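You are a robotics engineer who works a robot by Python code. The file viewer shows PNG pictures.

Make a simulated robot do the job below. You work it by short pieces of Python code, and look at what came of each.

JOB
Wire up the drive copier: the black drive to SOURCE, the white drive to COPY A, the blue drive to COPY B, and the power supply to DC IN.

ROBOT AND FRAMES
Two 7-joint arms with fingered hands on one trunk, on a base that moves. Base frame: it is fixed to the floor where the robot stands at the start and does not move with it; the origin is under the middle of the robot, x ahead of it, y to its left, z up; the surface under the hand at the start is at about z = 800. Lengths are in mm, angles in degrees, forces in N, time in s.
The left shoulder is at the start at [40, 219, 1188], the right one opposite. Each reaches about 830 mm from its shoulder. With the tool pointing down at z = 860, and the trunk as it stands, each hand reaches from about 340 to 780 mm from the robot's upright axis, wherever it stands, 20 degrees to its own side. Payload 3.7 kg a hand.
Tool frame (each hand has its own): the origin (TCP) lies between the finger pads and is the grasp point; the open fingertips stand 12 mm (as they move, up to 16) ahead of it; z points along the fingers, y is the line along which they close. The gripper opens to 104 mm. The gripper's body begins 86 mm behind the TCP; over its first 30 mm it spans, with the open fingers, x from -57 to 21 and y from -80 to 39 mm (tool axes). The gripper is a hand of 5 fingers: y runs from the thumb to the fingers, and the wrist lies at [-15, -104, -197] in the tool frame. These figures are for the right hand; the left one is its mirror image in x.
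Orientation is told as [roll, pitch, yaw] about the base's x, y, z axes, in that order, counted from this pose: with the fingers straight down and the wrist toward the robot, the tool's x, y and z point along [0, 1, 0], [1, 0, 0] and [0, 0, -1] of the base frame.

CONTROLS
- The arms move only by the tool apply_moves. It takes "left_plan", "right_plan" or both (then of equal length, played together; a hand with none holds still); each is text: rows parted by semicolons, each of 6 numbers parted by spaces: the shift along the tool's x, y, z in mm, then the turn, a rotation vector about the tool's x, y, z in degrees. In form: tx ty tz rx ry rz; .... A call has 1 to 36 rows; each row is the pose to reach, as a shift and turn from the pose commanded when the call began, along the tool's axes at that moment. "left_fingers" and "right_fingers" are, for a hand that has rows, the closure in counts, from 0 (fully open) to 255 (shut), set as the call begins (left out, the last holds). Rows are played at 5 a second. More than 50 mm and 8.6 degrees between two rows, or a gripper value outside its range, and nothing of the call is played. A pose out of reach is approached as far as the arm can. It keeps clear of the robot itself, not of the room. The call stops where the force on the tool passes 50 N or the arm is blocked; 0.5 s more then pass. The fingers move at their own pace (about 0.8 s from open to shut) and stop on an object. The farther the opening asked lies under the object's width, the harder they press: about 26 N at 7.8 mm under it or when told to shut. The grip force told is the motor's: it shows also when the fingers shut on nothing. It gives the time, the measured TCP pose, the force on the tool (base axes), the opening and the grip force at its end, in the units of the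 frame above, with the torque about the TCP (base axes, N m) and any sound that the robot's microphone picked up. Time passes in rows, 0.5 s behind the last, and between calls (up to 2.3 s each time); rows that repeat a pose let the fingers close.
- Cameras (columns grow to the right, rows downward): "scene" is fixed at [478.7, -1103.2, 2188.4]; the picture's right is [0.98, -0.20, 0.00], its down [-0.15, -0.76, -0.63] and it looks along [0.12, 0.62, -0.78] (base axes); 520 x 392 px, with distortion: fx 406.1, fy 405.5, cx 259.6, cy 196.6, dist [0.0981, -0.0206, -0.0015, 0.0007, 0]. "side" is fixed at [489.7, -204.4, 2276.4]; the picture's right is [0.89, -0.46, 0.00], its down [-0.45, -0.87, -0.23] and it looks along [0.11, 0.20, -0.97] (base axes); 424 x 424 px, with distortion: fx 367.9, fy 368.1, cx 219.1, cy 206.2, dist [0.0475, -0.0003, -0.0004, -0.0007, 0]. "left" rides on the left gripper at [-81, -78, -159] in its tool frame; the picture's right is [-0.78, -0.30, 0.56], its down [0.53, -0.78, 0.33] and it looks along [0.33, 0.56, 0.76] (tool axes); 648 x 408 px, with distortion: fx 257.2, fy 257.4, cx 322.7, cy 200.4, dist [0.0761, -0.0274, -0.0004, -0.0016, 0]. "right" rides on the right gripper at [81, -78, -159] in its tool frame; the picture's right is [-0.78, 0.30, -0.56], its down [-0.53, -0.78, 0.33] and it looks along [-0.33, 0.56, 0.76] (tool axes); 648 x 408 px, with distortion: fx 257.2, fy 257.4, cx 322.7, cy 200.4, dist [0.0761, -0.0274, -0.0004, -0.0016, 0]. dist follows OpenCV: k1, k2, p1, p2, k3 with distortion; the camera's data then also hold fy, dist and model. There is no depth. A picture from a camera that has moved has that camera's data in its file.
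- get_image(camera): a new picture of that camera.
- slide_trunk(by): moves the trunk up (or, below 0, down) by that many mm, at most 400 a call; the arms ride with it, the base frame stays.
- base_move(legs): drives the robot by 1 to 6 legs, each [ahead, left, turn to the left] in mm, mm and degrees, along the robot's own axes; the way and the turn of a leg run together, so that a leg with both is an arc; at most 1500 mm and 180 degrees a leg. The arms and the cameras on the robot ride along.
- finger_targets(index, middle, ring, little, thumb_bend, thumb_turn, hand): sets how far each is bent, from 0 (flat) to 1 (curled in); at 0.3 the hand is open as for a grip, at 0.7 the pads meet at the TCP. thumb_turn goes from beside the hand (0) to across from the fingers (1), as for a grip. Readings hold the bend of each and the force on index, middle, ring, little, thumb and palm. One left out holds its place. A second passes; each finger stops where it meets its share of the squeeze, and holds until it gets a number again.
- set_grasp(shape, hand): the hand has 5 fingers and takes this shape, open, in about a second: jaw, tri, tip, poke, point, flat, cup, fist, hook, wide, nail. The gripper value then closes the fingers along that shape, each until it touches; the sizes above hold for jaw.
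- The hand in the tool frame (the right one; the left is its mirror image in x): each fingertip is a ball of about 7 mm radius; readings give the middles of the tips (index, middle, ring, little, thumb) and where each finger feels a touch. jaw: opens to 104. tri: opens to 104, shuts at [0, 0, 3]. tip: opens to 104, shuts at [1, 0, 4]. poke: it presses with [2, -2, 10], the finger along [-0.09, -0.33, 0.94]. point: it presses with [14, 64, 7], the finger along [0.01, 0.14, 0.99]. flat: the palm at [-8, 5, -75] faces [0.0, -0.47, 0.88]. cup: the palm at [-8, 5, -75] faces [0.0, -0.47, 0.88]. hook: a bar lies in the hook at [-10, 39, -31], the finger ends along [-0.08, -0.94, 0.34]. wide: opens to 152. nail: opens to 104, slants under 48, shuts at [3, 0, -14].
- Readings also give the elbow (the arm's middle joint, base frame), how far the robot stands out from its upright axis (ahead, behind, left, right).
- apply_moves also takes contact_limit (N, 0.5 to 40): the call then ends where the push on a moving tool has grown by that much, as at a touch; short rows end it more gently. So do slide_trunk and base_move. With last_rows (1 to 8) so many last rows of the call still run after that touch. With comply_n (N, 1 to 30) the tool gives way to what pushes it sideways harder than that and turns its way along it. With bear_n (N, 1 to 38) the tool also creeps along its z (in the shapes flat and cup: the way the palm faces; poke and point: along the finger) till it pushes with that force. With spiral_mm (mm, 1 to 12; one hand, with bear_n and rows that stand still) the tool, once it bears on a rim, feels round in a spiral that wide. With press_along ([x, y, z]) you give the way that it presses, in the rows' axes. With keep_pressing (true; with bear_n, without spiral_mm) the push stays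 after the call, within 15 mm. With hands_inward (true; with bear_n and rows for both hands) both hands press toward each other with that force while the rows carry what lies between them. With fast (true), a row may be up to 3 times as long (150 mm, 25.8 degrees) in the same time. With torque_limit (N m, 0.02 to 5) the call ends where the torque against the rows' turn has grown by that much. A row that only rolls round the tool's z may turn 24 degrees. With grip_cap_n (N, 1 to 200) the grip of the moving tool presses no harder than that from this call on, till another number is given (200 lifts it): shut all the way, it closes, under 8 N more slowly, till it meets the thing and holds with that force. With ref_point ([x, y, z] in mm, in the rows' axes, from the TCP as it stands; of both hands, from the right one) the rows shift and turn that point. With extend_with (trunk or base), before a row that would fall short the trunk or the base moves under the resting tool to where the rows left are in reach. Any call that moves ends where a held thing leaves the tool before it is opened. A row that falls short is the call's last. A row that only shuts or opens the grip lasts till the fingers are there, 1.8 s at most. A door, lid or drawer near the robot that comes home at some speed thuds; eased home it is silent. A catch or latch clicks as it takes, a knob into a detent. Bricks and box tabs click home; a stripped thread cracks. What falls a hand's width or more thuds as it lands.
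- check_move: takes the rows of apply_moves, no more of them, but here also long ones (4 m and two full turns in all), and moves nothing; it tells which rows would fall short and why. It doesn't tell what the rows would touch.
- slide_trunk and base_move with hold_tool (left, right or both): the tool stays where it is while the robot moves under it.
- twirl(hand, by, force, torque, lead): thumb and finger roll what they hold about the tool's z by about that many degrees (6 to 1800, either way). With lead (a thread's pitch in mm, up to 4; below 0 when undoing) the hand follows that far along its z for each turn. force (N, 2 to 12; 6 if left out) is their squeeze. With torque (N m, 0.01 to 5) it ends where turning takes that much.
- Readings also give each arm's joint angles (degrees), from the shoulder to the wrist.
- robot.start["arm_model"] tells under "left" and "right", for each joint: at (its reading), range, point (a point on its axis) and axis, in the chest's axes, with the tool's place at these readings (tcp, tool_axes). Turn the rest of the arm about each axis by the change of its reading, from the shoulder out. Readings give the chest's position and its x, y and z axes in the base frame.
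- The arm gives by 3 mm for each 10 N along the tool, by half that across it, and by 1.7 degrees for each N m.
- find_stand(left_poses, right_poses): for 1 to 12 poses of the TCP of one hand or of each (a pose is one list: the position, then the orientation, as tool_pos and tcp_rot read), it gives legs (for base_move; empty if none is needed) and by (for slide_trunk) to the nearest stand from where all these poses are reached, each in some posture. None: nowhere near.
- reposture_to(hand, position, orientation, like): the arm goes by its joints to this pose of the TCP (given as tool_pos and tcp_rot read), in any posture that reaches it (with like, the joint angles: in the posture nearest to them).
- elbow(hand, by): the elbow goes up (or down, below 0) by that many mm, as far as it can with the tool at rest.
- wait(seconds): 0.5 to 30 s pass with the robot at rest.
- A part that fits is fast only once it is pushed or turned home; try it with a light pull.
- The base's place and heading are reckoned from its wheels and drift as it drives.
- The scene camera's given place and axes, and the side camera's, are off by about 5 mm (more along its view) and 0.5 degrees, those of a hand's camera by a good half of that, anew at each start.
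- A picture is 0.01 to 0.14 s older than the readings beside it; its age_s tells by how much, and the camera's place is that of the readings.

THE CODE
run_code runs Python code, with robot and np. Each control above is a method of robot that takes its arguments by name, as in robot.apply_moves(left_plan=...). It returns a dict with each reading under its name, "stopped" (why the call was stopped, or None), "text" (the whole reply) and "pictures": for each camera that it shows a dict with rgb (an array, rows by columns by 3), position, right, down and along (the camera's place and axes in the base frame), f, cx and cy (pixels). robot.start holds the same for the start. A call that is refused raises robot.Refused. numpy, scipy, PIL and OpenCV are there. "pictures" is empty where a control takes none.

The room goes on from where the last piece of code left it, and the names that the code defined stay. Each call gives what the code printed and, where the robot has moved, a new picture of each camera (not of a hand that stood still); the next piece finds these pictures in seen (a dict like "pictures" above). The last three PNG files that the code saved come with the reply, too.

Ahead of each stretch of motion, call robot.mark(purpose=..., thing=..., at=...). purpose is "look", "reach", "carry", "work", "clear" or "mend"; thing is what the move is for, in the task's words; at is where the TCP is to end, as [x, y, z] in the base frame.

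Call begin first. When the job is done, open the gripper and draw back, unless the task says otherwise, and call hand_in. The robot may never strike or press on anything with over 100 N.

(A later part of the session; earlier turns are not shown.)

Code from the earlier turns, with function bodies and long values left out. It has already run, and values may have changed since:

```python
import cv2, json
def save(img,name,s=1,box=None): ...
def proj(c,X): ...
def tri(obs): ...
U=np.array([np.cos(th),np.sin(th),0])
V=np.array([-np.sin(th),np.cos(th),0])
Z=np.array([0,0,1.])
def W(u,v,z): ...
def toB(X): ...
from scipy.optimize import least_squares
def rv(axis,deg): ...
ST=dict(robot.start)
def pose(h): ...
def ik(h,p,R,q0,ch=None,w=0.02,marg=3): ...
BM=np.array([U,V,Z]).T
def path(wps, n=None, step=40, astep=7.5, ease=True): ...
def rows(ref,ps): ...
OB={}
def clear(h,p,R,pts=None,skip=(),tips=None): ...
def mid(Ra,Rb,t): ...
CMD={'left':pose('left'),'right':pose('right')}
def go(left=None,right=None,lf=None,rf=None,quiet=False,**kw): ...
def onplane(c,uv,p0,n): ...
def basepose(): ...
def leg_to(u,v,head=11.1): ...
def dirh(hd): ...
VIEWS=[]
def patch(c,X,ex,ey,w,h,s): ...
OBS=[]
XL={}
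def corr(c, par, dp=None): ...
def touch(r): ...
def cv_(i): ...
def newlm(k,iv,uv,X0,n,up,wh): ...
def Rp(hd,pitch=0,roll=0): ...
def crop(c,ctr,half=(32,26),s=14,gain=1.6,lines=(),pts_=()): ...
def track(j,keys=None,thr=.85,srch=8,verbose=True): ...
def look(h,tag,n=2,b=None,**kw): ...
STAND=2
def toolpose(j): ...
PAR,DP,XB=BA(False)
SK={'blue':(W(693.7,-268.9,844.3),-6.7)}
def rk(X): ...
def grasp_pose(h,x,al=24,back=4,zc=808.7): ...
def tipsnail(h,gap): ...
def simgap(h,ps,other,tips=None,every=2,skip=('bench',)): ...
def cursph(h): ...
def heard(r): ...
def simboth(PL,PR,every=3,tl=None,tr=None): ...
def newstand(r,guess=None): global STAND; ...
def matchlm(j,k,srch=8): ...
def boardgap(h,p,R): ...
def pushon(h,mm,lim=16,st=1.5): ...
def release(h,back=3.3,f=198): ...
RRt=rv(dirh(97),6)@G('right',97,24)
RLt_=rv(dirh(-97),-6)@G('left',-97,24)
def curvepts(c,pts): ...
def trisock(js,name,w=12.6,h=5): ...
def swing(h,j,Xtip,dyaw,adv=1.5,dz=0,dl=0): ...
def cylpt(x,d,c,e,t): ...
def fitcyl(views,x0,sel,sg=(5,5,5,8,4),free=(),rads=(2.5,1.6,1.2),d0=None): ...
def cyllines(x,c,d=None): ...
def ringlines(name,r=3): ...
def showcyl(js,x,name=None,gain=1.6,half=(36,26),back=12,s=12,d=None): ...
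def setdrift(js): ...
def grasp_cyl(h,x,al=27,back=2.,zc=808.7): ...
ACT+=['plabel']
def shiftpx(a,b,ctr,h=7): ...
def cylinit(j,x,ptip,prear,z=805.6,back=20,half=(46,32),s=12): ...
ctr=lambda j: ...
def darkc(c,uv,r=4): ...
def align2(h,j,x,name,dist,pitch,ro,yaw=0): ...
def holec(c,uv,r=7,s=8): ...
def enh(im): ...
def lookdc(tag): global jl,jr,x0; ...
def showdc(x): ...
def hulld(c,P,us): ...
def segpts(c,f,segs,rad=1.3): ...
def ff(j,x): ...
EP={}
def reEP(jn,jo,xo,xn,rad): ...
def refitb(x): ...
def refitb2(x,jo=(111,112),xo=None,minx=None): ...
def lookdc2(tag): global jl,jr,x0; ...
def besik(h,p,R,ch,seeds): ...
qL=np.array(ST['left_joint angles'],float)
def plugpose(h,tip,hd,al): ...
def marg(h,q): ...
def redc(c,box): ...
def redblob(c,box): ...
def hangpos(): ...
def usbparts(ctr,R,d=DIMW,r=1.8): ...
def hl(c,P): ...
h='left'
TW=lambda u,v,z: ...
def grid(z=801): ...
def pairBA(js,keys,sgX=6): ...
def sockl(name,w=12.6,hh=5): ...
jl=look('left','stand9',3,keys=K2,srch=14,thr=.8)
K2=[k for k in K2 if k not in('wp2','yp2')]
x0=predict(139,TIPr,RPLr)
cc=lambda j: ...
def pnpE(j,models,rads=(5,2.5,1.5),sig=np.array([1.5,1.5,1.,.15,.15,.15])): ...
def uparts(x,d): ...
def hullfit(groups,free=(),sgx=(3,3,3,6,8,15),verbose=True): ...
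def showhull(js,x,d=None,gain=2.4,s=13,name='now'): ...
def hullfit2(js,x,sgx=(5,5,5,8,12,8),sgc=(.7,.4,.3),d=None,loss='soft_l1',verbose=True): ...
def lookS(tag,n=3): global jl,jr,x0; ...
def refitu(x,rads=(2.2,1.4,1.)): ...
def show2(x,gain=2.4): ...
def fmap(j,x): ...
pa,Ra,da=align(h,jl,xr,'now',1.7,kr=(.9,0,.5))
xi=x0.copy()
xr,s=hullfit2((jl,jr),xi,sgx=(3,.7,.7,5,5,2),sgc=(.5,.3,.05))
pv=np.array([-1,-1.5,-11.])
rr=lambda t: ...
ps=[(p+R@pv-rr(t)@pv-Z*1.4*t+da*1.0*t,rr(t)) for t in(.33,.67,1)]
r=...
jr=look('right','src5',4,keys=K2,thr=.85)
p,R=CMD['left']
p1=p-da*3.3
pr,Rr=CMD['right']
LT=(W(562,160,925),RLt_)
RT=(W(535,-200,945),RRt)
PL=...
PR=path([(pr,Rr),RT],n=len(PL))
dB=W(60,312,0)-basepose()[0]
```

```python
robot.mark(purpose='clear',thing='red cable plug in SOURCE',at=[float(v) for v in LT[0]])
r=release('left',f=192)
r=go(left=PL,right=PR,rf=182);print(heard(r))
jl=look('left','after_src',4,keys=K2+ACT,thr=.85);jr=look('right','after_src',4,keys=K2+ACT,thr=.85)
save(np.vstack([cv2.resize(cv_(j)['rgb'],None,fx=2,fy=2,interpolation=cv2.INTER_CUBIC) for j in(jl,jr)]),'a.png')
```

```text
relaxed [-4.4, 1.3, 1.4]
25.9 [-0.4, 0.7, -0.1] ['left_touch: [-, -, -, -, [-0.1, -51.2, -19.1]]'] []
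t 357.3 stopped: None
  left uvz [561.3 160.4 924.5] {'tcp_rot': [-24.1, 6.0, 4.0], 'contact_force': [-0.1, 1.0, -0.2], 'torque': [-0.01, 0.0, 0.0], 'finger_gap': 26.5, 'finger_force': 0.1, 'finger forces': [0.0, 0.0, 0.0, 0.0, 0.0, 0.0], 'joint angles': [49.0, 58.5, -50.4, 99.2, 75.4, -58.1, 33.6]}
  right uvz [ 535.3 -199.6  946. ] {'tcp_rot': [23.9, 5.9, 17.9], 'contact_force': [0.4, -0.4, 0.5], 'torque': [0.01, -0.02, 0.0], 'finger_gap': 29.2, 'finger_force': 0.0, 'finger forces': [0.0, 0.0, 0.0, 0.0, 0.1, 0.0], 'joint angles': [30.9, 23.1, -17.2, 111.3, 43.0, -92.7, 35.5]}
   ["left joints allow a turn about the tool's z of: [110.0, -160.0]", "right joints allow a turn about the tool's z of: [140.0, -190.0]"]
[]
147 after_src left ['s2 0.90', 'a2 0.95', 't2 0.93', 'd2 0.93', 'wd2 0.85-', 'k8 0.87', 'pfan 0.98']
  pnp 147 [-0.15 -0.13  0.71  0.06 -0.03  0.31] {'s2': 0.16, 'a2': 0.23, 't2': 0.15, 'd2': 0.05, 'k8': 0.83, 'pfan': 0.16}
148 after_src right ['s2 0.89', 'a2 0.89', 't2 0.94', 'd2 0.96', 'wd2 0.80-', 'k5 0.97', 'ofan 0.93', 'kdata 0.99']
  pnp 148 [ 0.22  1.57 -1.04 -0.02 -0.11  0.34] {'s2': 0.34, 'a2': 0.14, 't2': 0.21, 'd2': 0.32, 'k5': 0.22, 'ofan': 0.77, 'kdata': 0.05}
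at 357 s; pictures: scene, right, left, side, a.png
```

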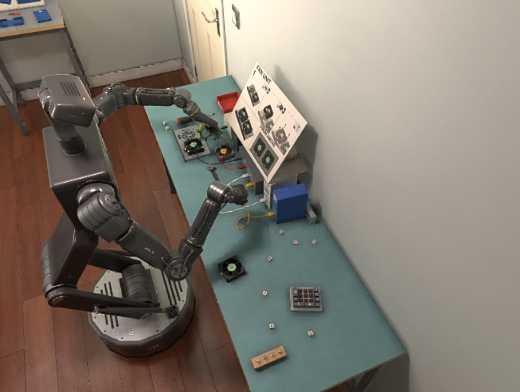

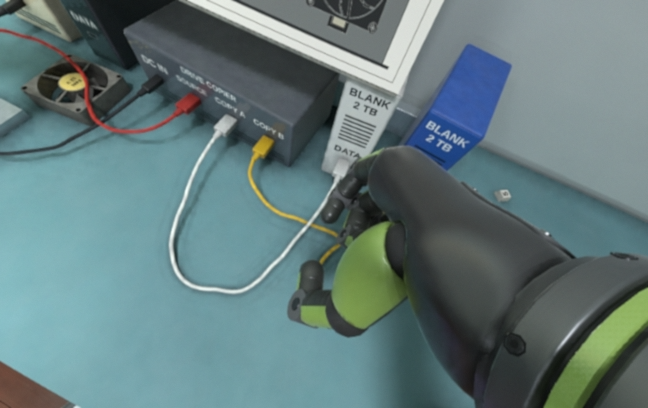

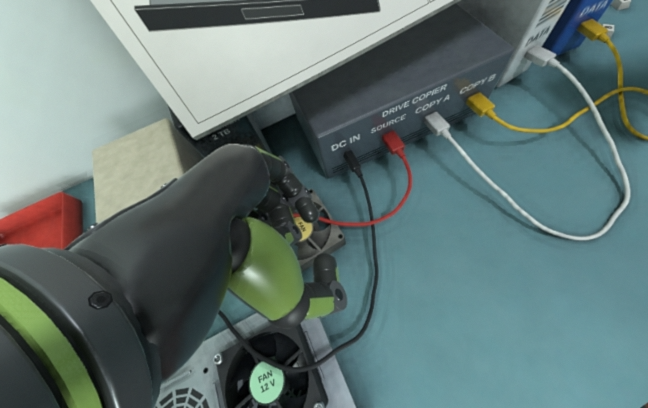

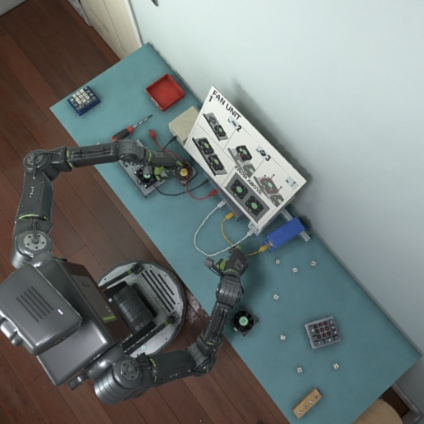

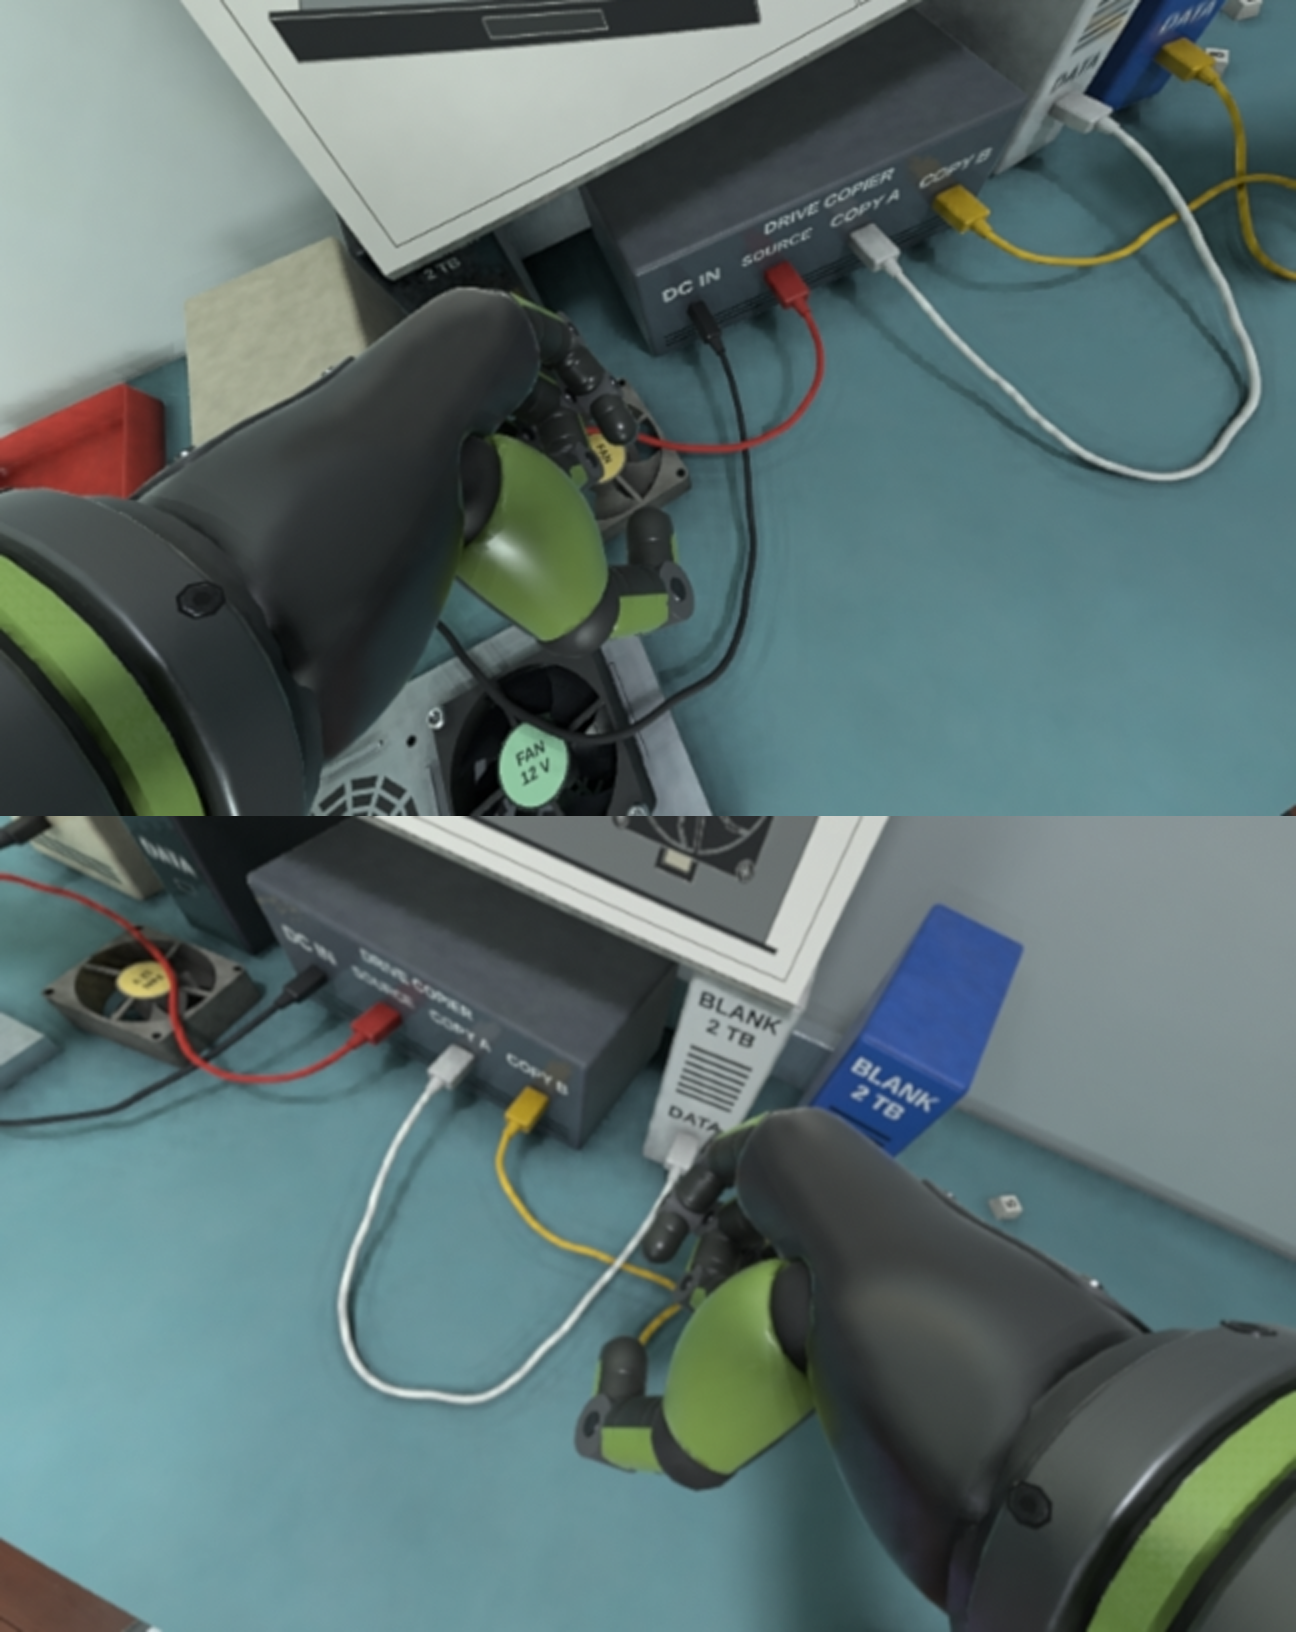

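```python
robot.mark(purpose='reach',thing='red cable free plug',at=[float(v) for v in W(622,400,795)])
r=robot.base_move(legs=[leg_to(60,320)]);newstand(r,guess=[6,3,-.1])
KK=['s2','a2','t2','d2','ofan','pfan','kdata']
jl=look('left','stand10',5,keys=KK,srch=16,thr=.82);jr=look('right','stand10',5,keys=KK,srch=16,thr=.82);setdrift([jl,jr])
save(np.vstack([cv2.resize(cv_(j)['rgb'],None,fx=2,fy=2,interpolation=cv2.INTER_CUBIC) for j in(jl,jr)]),'a.png')
```

```text
stand 10 [ 61.  306.1   0. ] [0.9, 312.1, 10.7] None []
149 stand10 left ['ofan 0.94', 'kdata 0.94']
  pnp 149 [ 2.22 -0.18  0.45 -0.11 -0.08  0.16] {'ofan': 0.69, 'kdata': 0.12}
150 stand10 right ['pfan 0.99', 'kdata 0.80-']
  pnp 150 [ 4.15 -0.54 -0.15 -0.05 -0.06 -0.01] {'pfan': 0.04}
drift [10.6 -0.   0.1] {149: array([ 0. , -0.3,  0.1, -0.1,  0. ,  0. ]), 150: array([ 0. ,  0.3,  0.1,  0. , -0. , -0. ])}
at 360 s; pictures: scene, right, left, side, a.png
```

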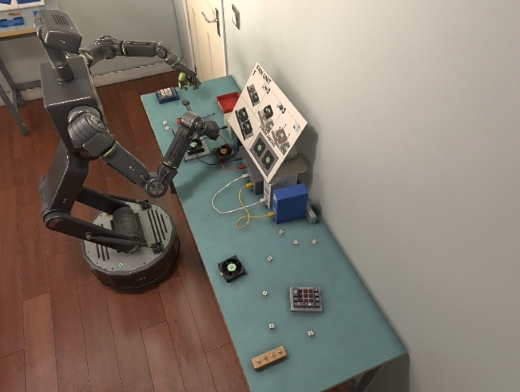

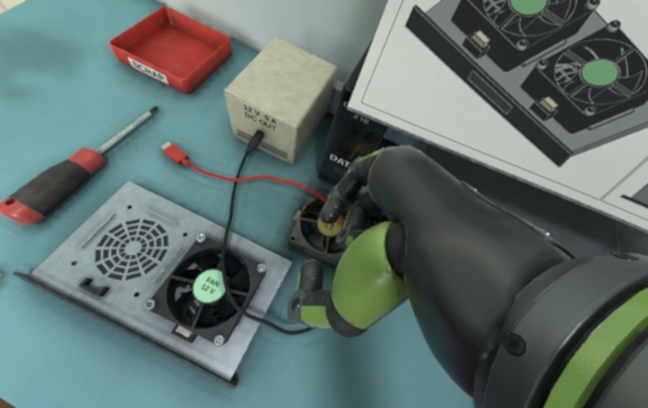

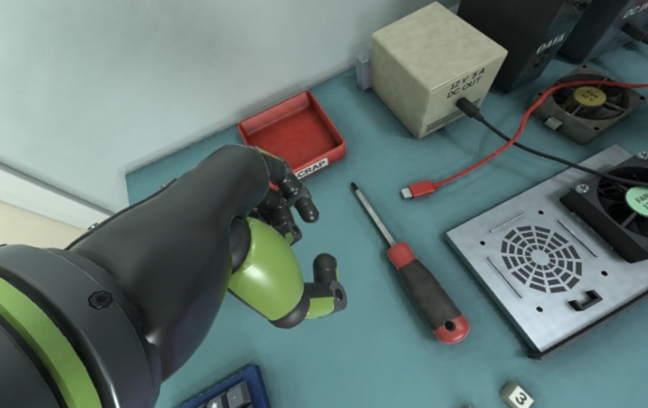

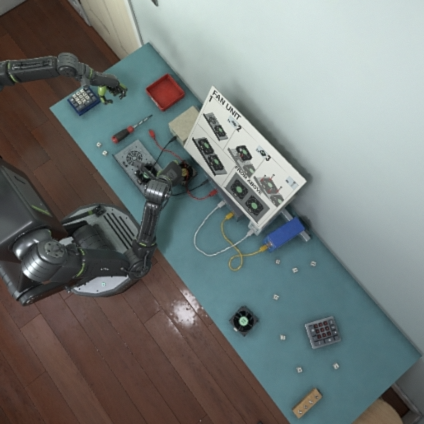

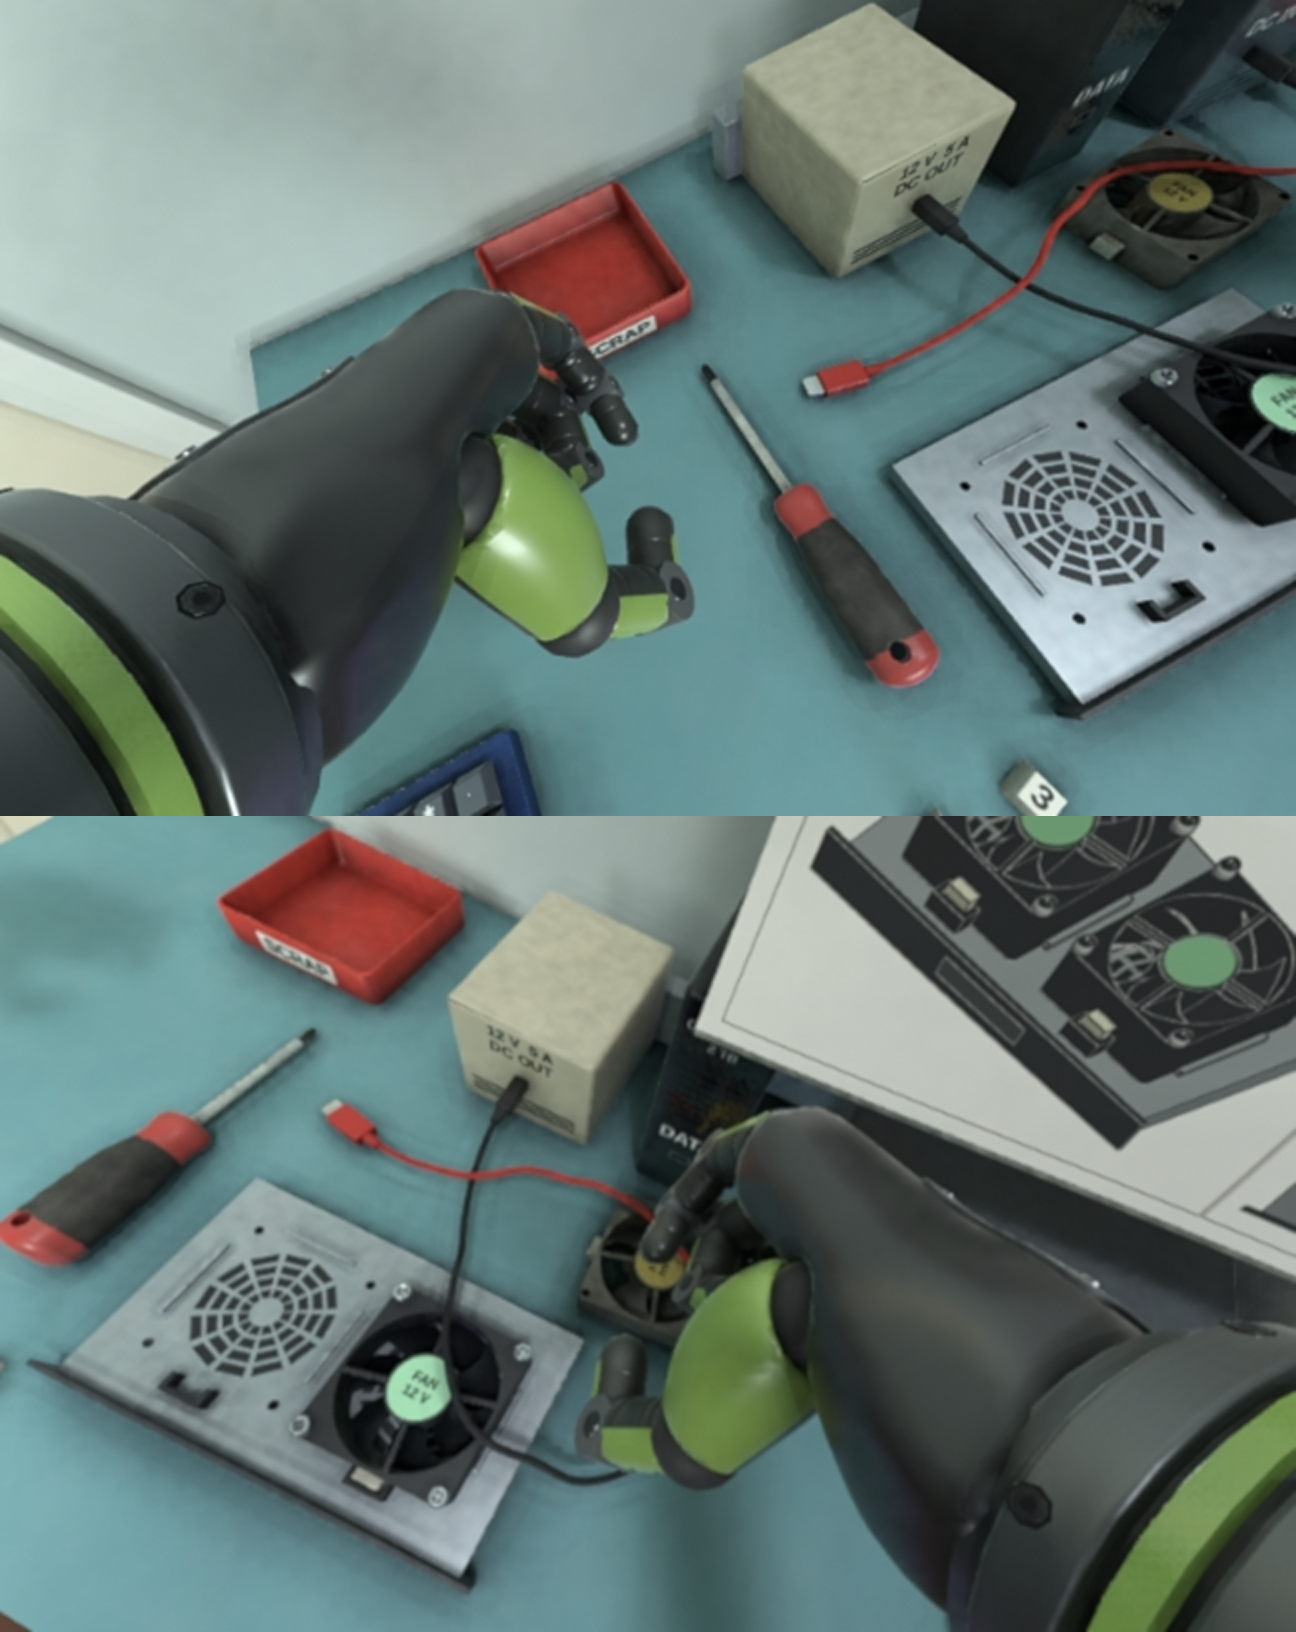

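```python
XBc,e=tri([(cv_(jl),(421,189.5)),(cv_(jr),(175.5,153))]);print(toB(XBc),e)
cr={j:crop(cv_(j),proj(cv_(j),XBc-V*6),s=16,half=(29,22),gain=1.4) for j in(jl,jr)}
Xx,e=tri([(cv_(jl),(513.5,141.5)),(cv_(jr),(236,180))]);print('crossing',toB(Xx),e)
cx=[crop(cv_(j),proj(cv_(j),Xx),s=8,half=(58,44),gain=1.4)[0] for j in(jl,jr)]
save(np.vstack([np.hstack([cr[jl][0],cr[jr][0]]),np.hstack(cx)]),'a.png')
```

```text
[632.1 404.  805.5] [1.1 1.1]
crossing [621.3 300.9 840.2] [1.5 1.5]
at 360 s; pictures: a.png
```

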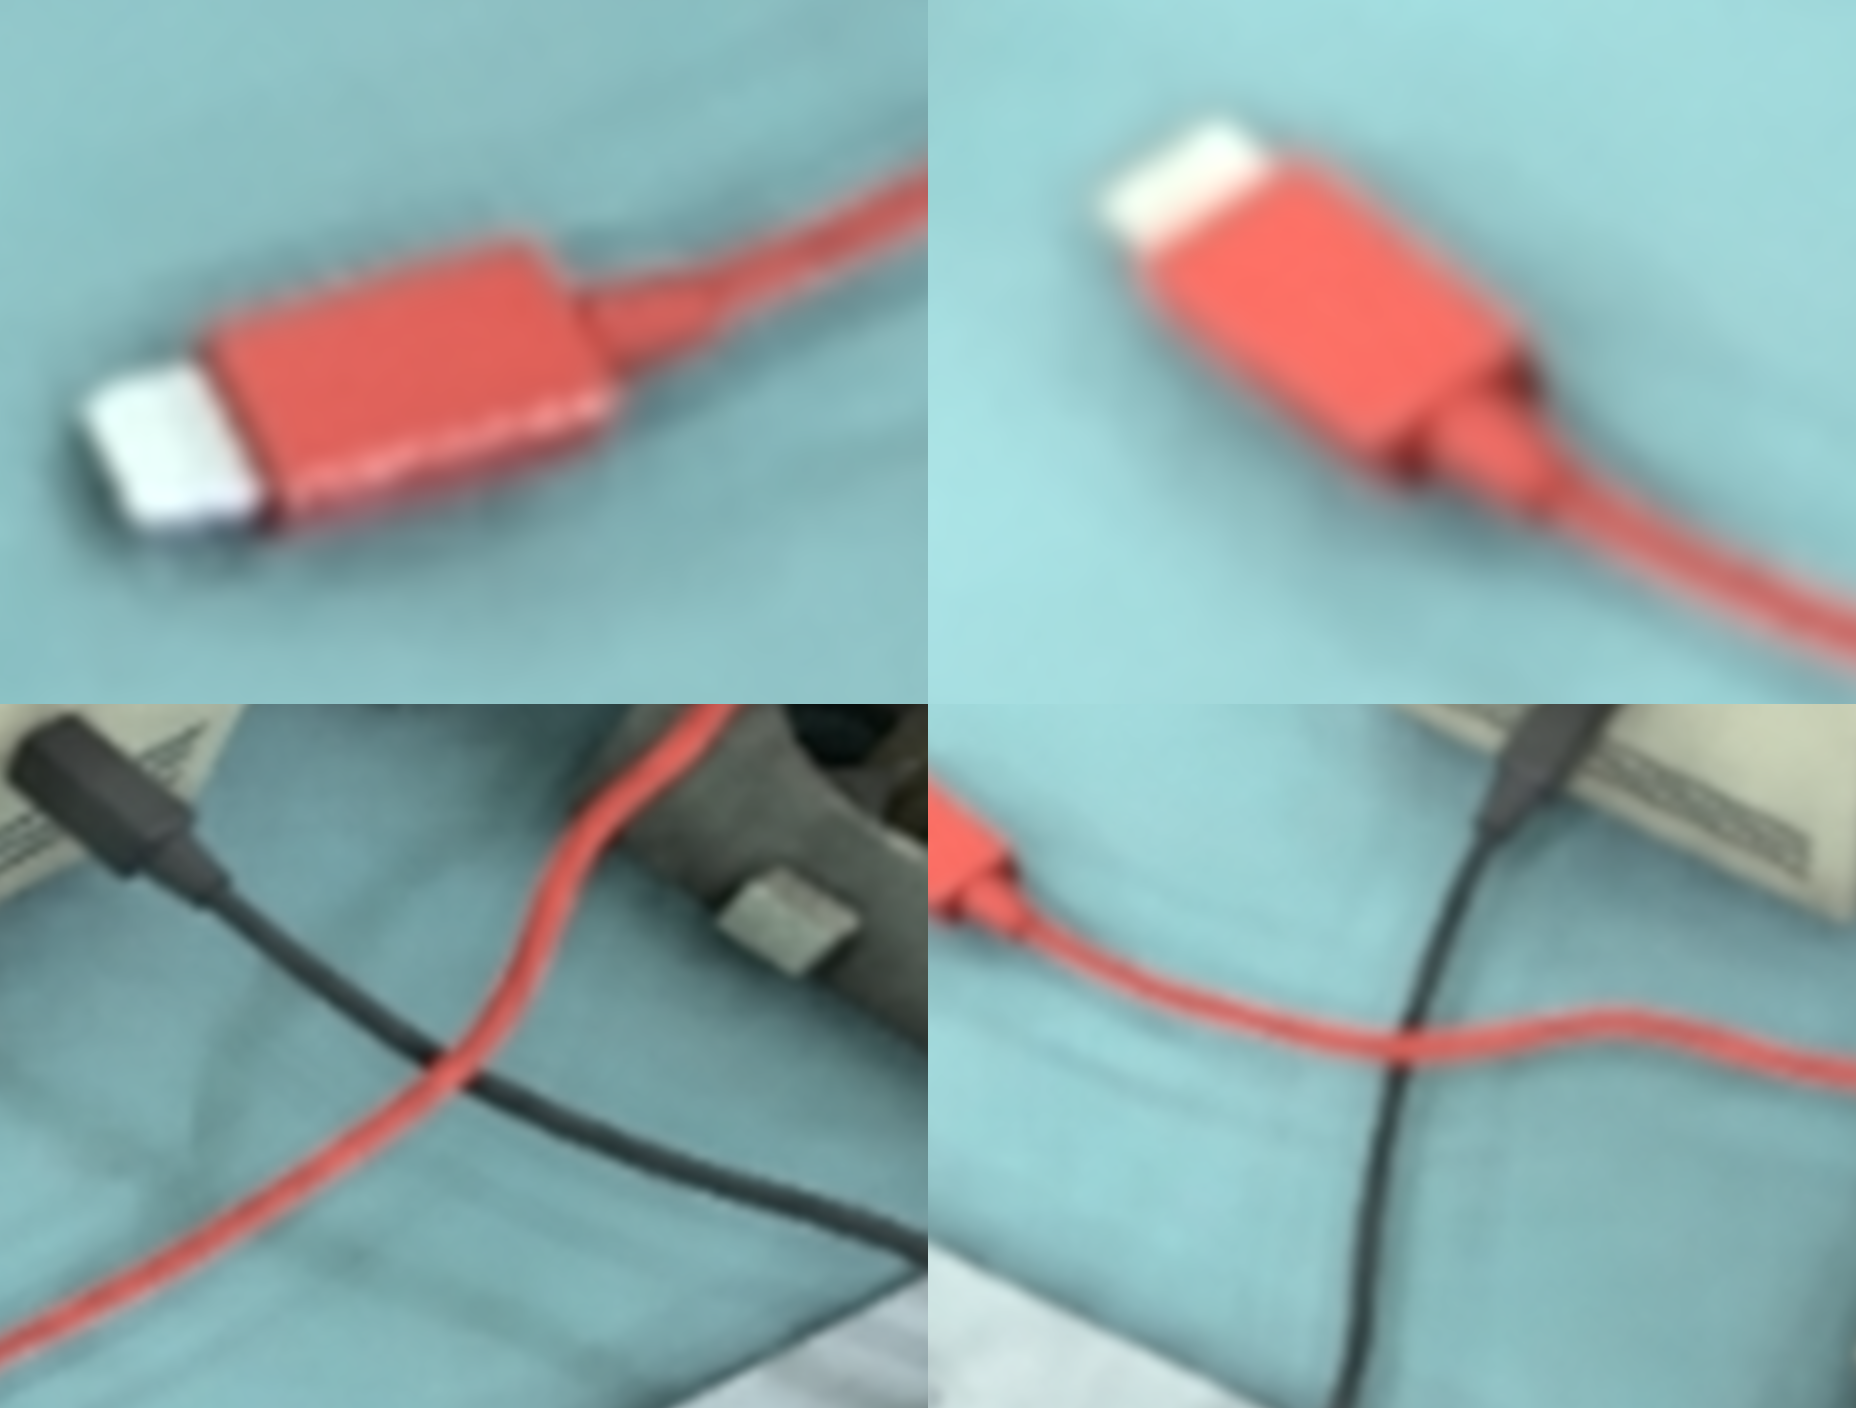

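```python
LM={'g1':((541.5,258),W(500,380,803),Z,U,(40,40)),'g2':((482.5,243),W(500,380,803),Z,U,(16,16)),'g3':((540.5,212),W(500,380,803),Z,U,(16,16)),'g4':((604,273),W(500,380,803),Z,U,(16,16)),'g5':((539.5,309),W(500,380,803),Z,U,(16,16)),
    'pl2':((467,83),W(698,312,860),-dirh(.4),Z,(56,24))}
for k,(uv,X0,n,up,wh) in LM.items(): newlm(k,jl,uv,X0,n,up,wh)
track(jr,keys=list(LM),thr=.7,srch=8)
def standBA(js,newk):
    ks=[k for k in newk if sum(1 for o in OBS if o[1]==k and o[0] in js)>1];X0=np.array([XB[k] for k in ks]);n=3+6*len(js)
    def f(q):
        par={'m':PAR['m'],'b':{**PAR['b'],STAND:q[:3]}};res=[q[:3]/[10,10,.5]];Xs=q[n:].reshape(-1,3)
        for i,j in enumerate(js):
            d=q[3+6*i:9+6*i];c=corr(VIEWS[j],par,d);res.append(d/np.array([1,1,.9,.14,.14,.14]))
            res+=[(proj(c,Xs[ks.index(o[1])] if o[1] in ks else XB[o[1]])-o[2])/(.25 if o[1] in ks else .5) for o in OBS if o[0]==j and (o[1] in ks or o[1] not in newk)]
        res.append(((Xs-X0)/8).ravel());return np.concatenate(res)
    q=least_squares(f,np.r_[PAR['b'][STAND],np.zeros(6*len(js)),X0.ravel()],loss='soft_l1',f_scale=2).x;PAR['b'][STAND]=q[:3];print('drift',q[:3].round(2))
    for i,j in enumerate(js): DP[j]=q[3+6*i:9+6*i];print(j,DP[j].round(2))
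    for k,X in zip(ks,q[n:].reshape(-1,3)): XB[k]=X;XL[k]=X
    print([(o[0],o[1],float(np.linalg.norm(proj(cv_(o[0]),XB[o[1]])-o[2]).round(2))) for o in OBS if o[0] in js],{k:toB(XB[k]).round(1) for k in ks});return ks
GK=standBA([jl,jr],list(LM))
EP[jl]=segpts(cv_(jl),cr[jl][1],[('b',(225,322),(500,235)),('b',(300,532),(580,455)),('b',(545,255),(565,282)),('b',(620,395),(612,430)),('s',(105,385),(180,362)),('s',(80,425),(125,520)),('r',(600,285),(700,272)),('r',(640,372),(715,335))],rad=1.)
EP[jr]=segpts(cv_(jr),cr[jr][1],[('b',(395,165),(585,325)),('b',(215,300),(440,478)),('b',(600,355),(612,385)),('s',(180,190),(280,120)),('s',(305,120),(340,152)),('s',(175,222),(200,245)),('r',(610,425),(635,465)),('r',(525,485),(595,515))],rad=1.)
xi=np.r_[XBc+dirh(88)*23-Z*2,88,-3,0];xB,s=hullfit2((jl,jr),xi,sgx=(5,5,5,8,10,6),sgc=(.3,.3,.3),verbose=False);print(toB(xB[:3]).round(1),xB[3:].round(1),round(s.cost,1))
save(showhull((jl,jr),xB,gain=1.4,name=None),'a.png')
```

```text
150 stand10 right ['pl2 0.89']
drift [10.5  0.   0.1]
149 [ 0.  -0.3  0.1 -0.1  0.   0. ]
150 [ 0.1  0.3  0.2  0.  -0.  -0. ]
[(149, 'ofan', 0.37), (149, 'kdata', 0.23), (150, 'pfan', 0.05), (149, 'g1', 0.09), (149, 'g2', 0.07), (149, 'g3', 0.07), (149, 'g4', 0.11), (149, 'g5', 0.1), (149, 'pl2', 0.02), (150, 'pl2', 0.02)] {'pl2': array([699.9, 309.8, 868.4])}
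[638.  425.5 803.8] [76.4 -2.6  0.5] 35.6
at 360 s; pictures: a.png
```

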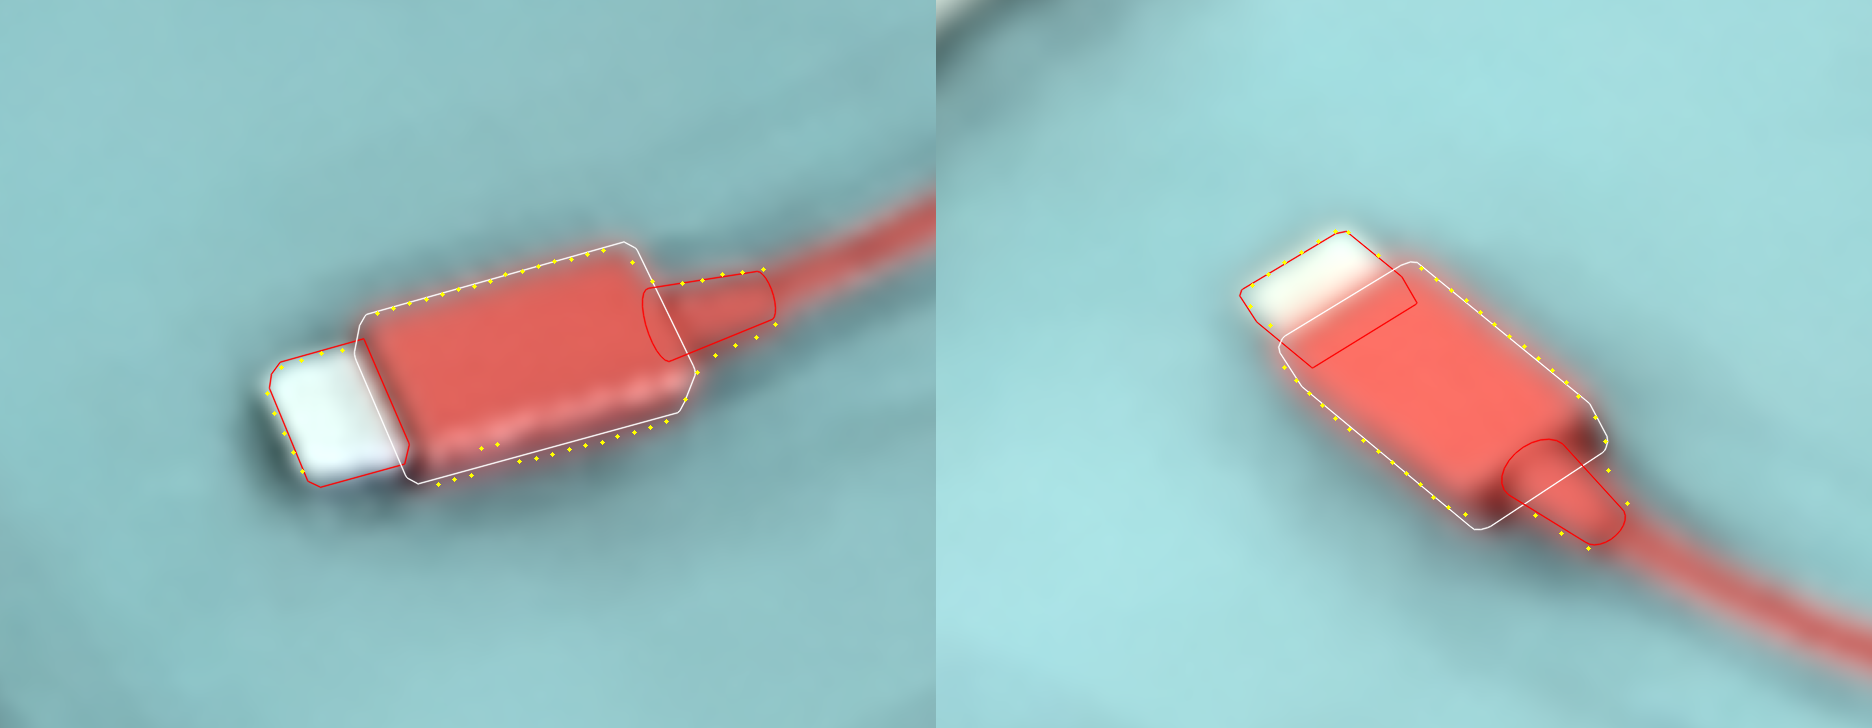

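```python
h='right';OB['lead']=(W(610,298,840),Rp(18),np.array([50,3,5.]));OB['psu']=(W(764,312,844),)+OB['psu'][1:]
print(toB(OB['black'][0]),OB['black'][2],toB(OB['board'][0]))
for al in(22,25,27):
    pg,Rg=grasp_pose(h,xB,al);q,e,pts=ik(h,pg,Rg,np.array(ST['right_joint angles'],float));pk,Rk=plugpose(h,W(710,195,845),0,al);pk=rk(pk);q2,e2,pts2=ik(h,pk,Rk,q)
    print(al,toB(pg).round(),q.round(),clear(h,pg,Rg,pts,('bench',),tipsnail(h,29)),'| black',q2.round(),clear(h,pk,Rk,pts2,('bench','black'),tipsnail(h,11)),round(float(boardgap(h,pk,Rk))))
pg,Rg=grasp_pose(h,xB,25);p,R=CMD[h]
ps=path([(p,R),(W(590,320,915),mid(R,Rg,.6)),(pg+Z*45-dirh(76)*5,Rg),(pg+Z*10,Rg)],step=30);simgap(h,ps,cursph('left'),tipsnail(h,29),every=2)
print(robot.check_move(right_plan=rows(CMD[h],ps))['text'][:60])
```

```text
[761.5 199.  884.5] [63.5 29.  82.5] [ 766.    5. 1103.]
22 [622. 403. 794.] [ 33.  -9. -41.  70.  -6. -63.  67.] ('lead', np.float64(9.6), 3) | black [ 45. -11. -29.  54. -29. -99. 121.] ('oldfan', np.float64(9.3), 21) 50
25 [623. 403. 794.] [ 31.  -8. -39.  71.  -6. -61.  66.] ('lead', np.float64(8.0), 3) | black [ 43. -11. -28.  57. -33. -97. 121.] ('oldfan', np.float64(7.7), 21) 52
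27 [623. 404. 794.] [ 30.  -8. -38.  72.  -6. -59.  65.] ('lead', np.float64(7.0), 3) | black [ 41. -11. -27.  58. -35. -96. 122.] ('oldfan', np.float64(6.6), 21) 54
r 0 [553. 200. 945.] [ 32.  21. -19. 110.  40. -92.  38.] err0 ('board', np.float64(74.9), 3) other 297
r 2 [569. 254. 937.] [ 33.  14. -26. 108.  29. -90.  45.] err0 ('board', np.float64(61.0), 3) other 237
r 4 [584. 302. 922.] [ 34.   7. -31. 103.  19. -86.  51.] err0 ('board', np.float64(55.2), 3) other 184
r 6 [600. 347. 900.] [ 34.   1. -36.  95.  10. -81.  56.] err0 ('lead', np.float64(56.5), 21) other 137
r 8 [617. 387. 862.] [ 34.  -5. -39.  83.   1. -73.  63.] err0 ('lead', np.float64(29.1), 25) other 108
r 10 [622. 402. 818.] [ 33.  -7. -41.  75.  -4. -65.  67.] err0 ('lead', np.float64(15.9), 3) other 105
r 11 [623. 403. 804.] [ 32.  -7. -41.  73.  -4. -63.  68.] err0 ('lead', np.float64(9.1), 3) other 101
every row is in reach
right fingertips at the last pose, as
at 360 s; pictures: scene, side
```

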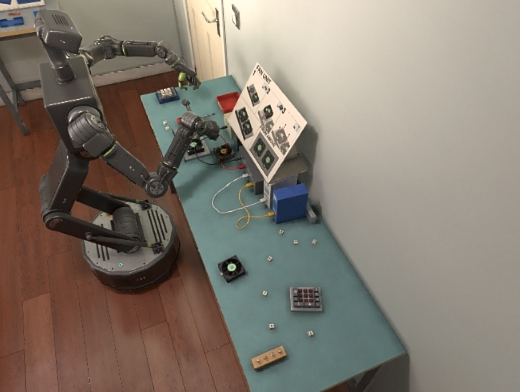

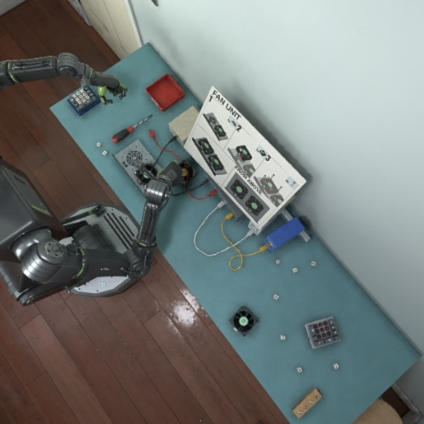

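```python
XK=W(700,195,850)
js=[j for j in range(len(VIEWS)) if VIEWS[j]['name'] in('left','right')];out=[]
for j in js:
    try: c=cv_(j)
    except Exception: continue
    dv=XK-c['position'];uv=proj(c,XK);D_=np.linalg.norm(dv)
    if dv@c['along']>0 and 10<uv[0]<638 and 10<uv[1]<398 and D_<480 and dv@U/D_>.3: out.append(j);print(j,VIEWS[j]['tag'],VIEWS[j]['name'],toB(c['position']).round(),round(D_),round(float(np.degrees(np.arcsin(dv@U/D_)))))
def pk_(j):
    im=patch(cv_(j),XK,-V,Z,50,46,6);lo=np.percentile(im,1);return cv2.putText(np.dstack([np.clip((im-lo)*7,0,255).astype(np.uint8)]*3),str(j),(5,20),0,.7,(255,255,0),2)
sel_=out[-18:];ims=[pk_(j) for j in sel_];ims+=[ims[0]*0]*(-len(ims)%6)
save(np.vstack([np.hstack(ims[i:i+6]) for i in range(0,len(ims),6)]),'a.png')
```

```text
2 S1 left [ 497.  283. 1076.] 316 40
10 S6 left [ 526.   93. 1101.] 322 33
45 stand3 left [ 416.  295. 1185.] 450 39
46 cpa_pre left [ 539.  307. 1081.] 303 32
49 cpa_2 left [ 539.  307. 1081.] 303 32
51 cpa_in left [ 539.  307. 1080.] 302 32
53 cpa_in left [ 538.  307. 1081.] 304 32
55 after_cpa left [ 376.  128. 1151.] 447 46
101 bk2_hover left [ 546.  427. 1081.] 362 25
102 bk2_hover right [578. 169. 978.] 178 43
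103 bk2_grip right [575. 173. 970.] 175 46
104 bk2_up left [ 546.  428. 1081.] 362 25
105 dc_pre left [ 546.  427. 1081.] 362 25
107 dcin2 left [ 546.  427. 1080.] 361 25
109 dcin3 left [ 546.  427. 1081.] 362 25
111 dcin4 left [ 546.  426. 1080.] 361 25
113 dcin5 left [ 546.  426. 1080.] 361 25
115 dcin6 left [ 545.  426. 1081.] 361 25
117 dcin7 left [ 545.  426. 1081.] 361 25
118 after_dc right [ 465.  201. 1178.] 403 36
120 stand7 right [ 544.  241. 1179.] 367 25
124 r_up right [ 543.  241. 1179.] 368 25
127 stand8 right [ 484.  -48. 1179.] 462 28
129 hang right [ 484.  -47. 1178.] 462 28
131 lay1 right [ 484.  -48. 1179.] 462 28
132 lay2 left [ 464.   35. 1114.] 388 37
134 src_ref left [ 464.   35. 1114.] 388 37
136 stand9 left [ 466.   39. 1114.] 386 37
147 after_src left [ 506.  153. 1110.] 327 36
149 stand10 left [ 524.  543. 1111.] 469 22
150 stand10 right [ 501.  180. 1127.] 341 36
at 360 s; pictures: a.png
```

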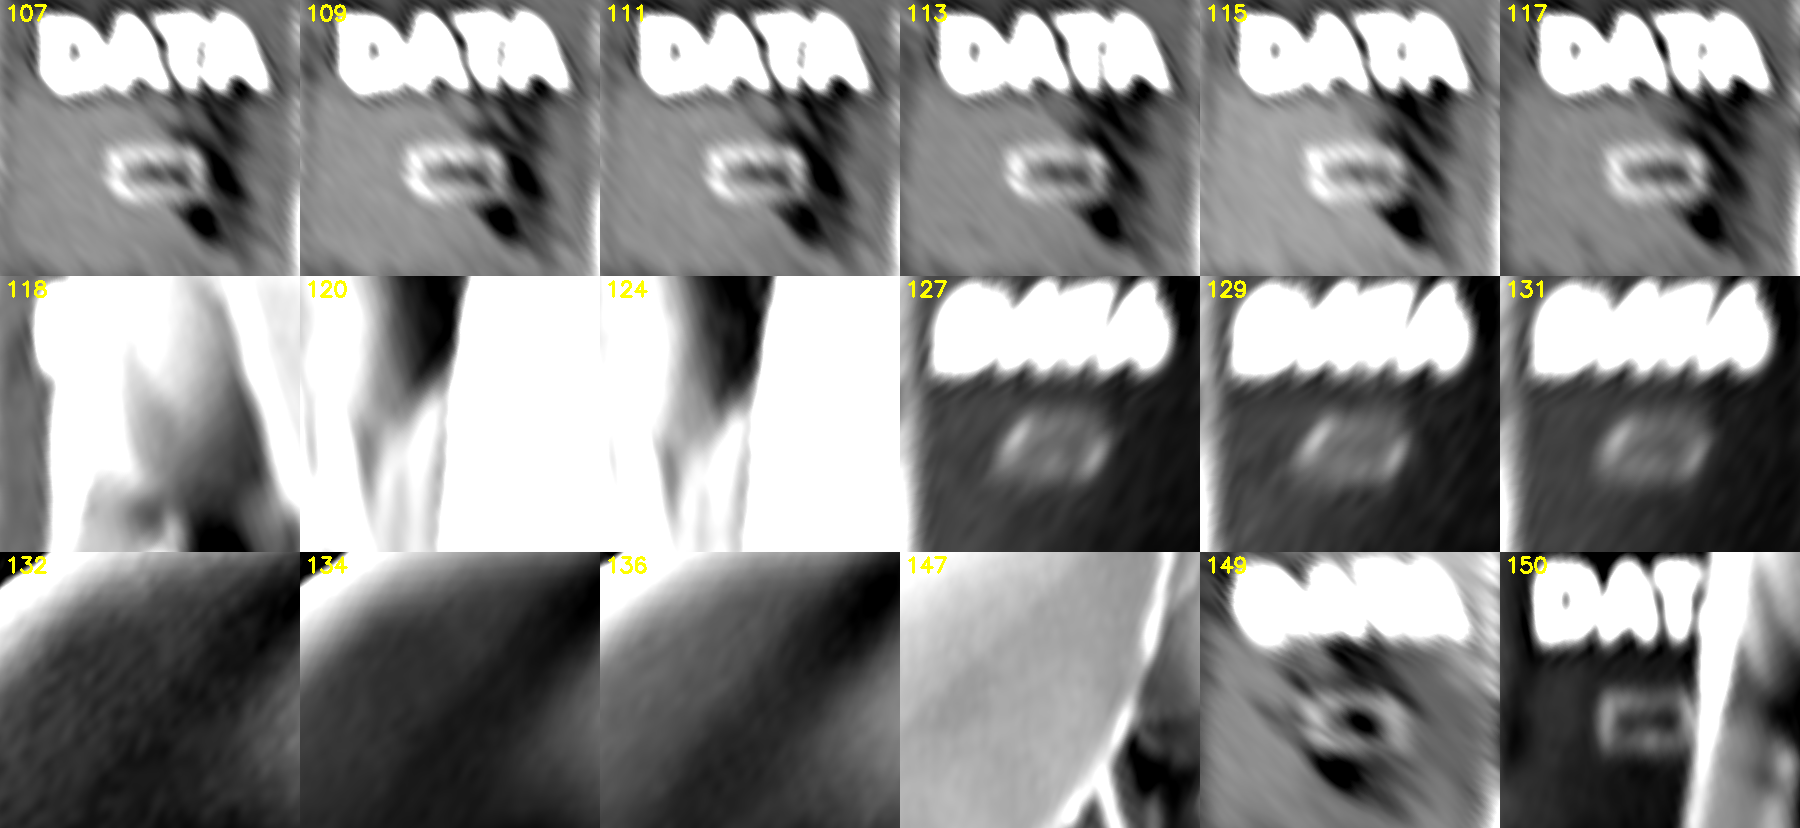

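```python
from scipy.special import erf
def bezel(c,X,d,mask=None,show=False):
    ex=np.cross(d,Z);s=6;im=patch(c,X,ex,Z,22,15,s);yy,xx=np.mgrid[:im.shape[0],:im.shape[1]];xs=(xx+.5)/s-11;ys=7.5-(yy+.5)/s;w=np.ones_like(im) if mask is None else mask(xs,ys)
    b=lambda t,a,sg:.5*(erf((t+a/2)/sg)-erf((t-a/2)/sg))
    mod=lambda q:q[2]+q[3]*xs+q[4]*ys+q[5]*b(xs-q[0],q[9],q[7])*b(ys-q[1],q[10],q[8])-q[6]*b(xs-q[0],12.6,q[7])*b(ys-q[1],5,q[8])
    q=least_squares(lambda q:np.r_[((mod(q)-im)*w).ravel(),(q[9]-16)*30,(q[10]-8.4)*30],[0,0,np.median(im),0,0,15,15,1.2,1.5,16,8.4],loss='soft_l1',f_scale=3).x
    lo,hi=im.min(),np.percentile(im,97);v=np.vstack([im,mod(q)])
    return X+ex*q[0]+Z*q[1],q,np.clip((v-lo)/(hi-lo)*230,0,255).astype(np.uint8)
XK=W(700,194.3,844.6);ims=[];ob=[]
for j in(102,103,107,111,129,150,46,10):
    Xs,q,im=bezel(cv_(j),XK,U,mask=(lambda x,y:1.*(x<5.5)) if j==150 else None);s_,uv=matchlm(j,'kdata',6) if not any(o[0]==j and o[1]=='kdata' for o in OBS) else (1,[o[2] for o in OBS if o[0]==j and o[1]=='kdata'][0])
    L_=None if uv is None else toB(onplane(cv_(j),uv,XK,U));print(j,toB(Xs).round(2),q[5:].round(1),round(s_,2),None if uv is None else (toB(Xs)-L_).round(2));ims.append(im);ob.append((cv_(j),proj(cv_(j),Xs)))
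print(toB(XB['kdata']));save(np.dstack([np.hstack(ims)]*3),'a.png',s=1.7)
c=cv_(102);save(crop(c,proj(c,W(700,195,860)),s=7,half=(70,70),gain=4,lines=[(W(700,166,801),W(700,224,801),(255,0,0))])[0],'b.png')
```

```text
102 [700.  197.9 840. ] [ 45.5 150.3   3.3   4.7  41.1  13.3] 0.09 [    0.  -1528.5 -3547.7]
103 [700.  192.1 840. ] [-61.9  -6.2  -2.   -0.4   8.6  12.2] 0.19 [   0.   -84.2 -197.8]
107 [700.  193.8 844. ] [70.5 78.4  1.7  2.5 14.   7.1] 1 [  0.   -0.7 -18.3]
111 [700.  193.7 843.9] [82.1 91.3  1.8  2.6 13.9  7. ] 1 [  0.   -0.7 -18.3]
129 [700.  194.2 844.4] [33.6 33.1  2.2  3.2 15.5  8. ] 1 [  0.   -0.3 -18. ]
150 [700.  195.3 844.9] [36.9 39.   1.6  2.7 15.4  7.9] 0.83 [  0.   -0.3 -17.9]
46 [700.  194.  844.3] [46.9 52.9  1.1  1.9 15.5  7.6] 1 [ -0.   -0.6 -18. ]
10 [700.  197.7 850.4] [74617.9 74616.      1.5     2.7    12.6     5. ] 0.34 [ 0.   3.7 -6.3]
[700.1 194.5 862.1]
at 360 s; pictures: a.png, b.png
```

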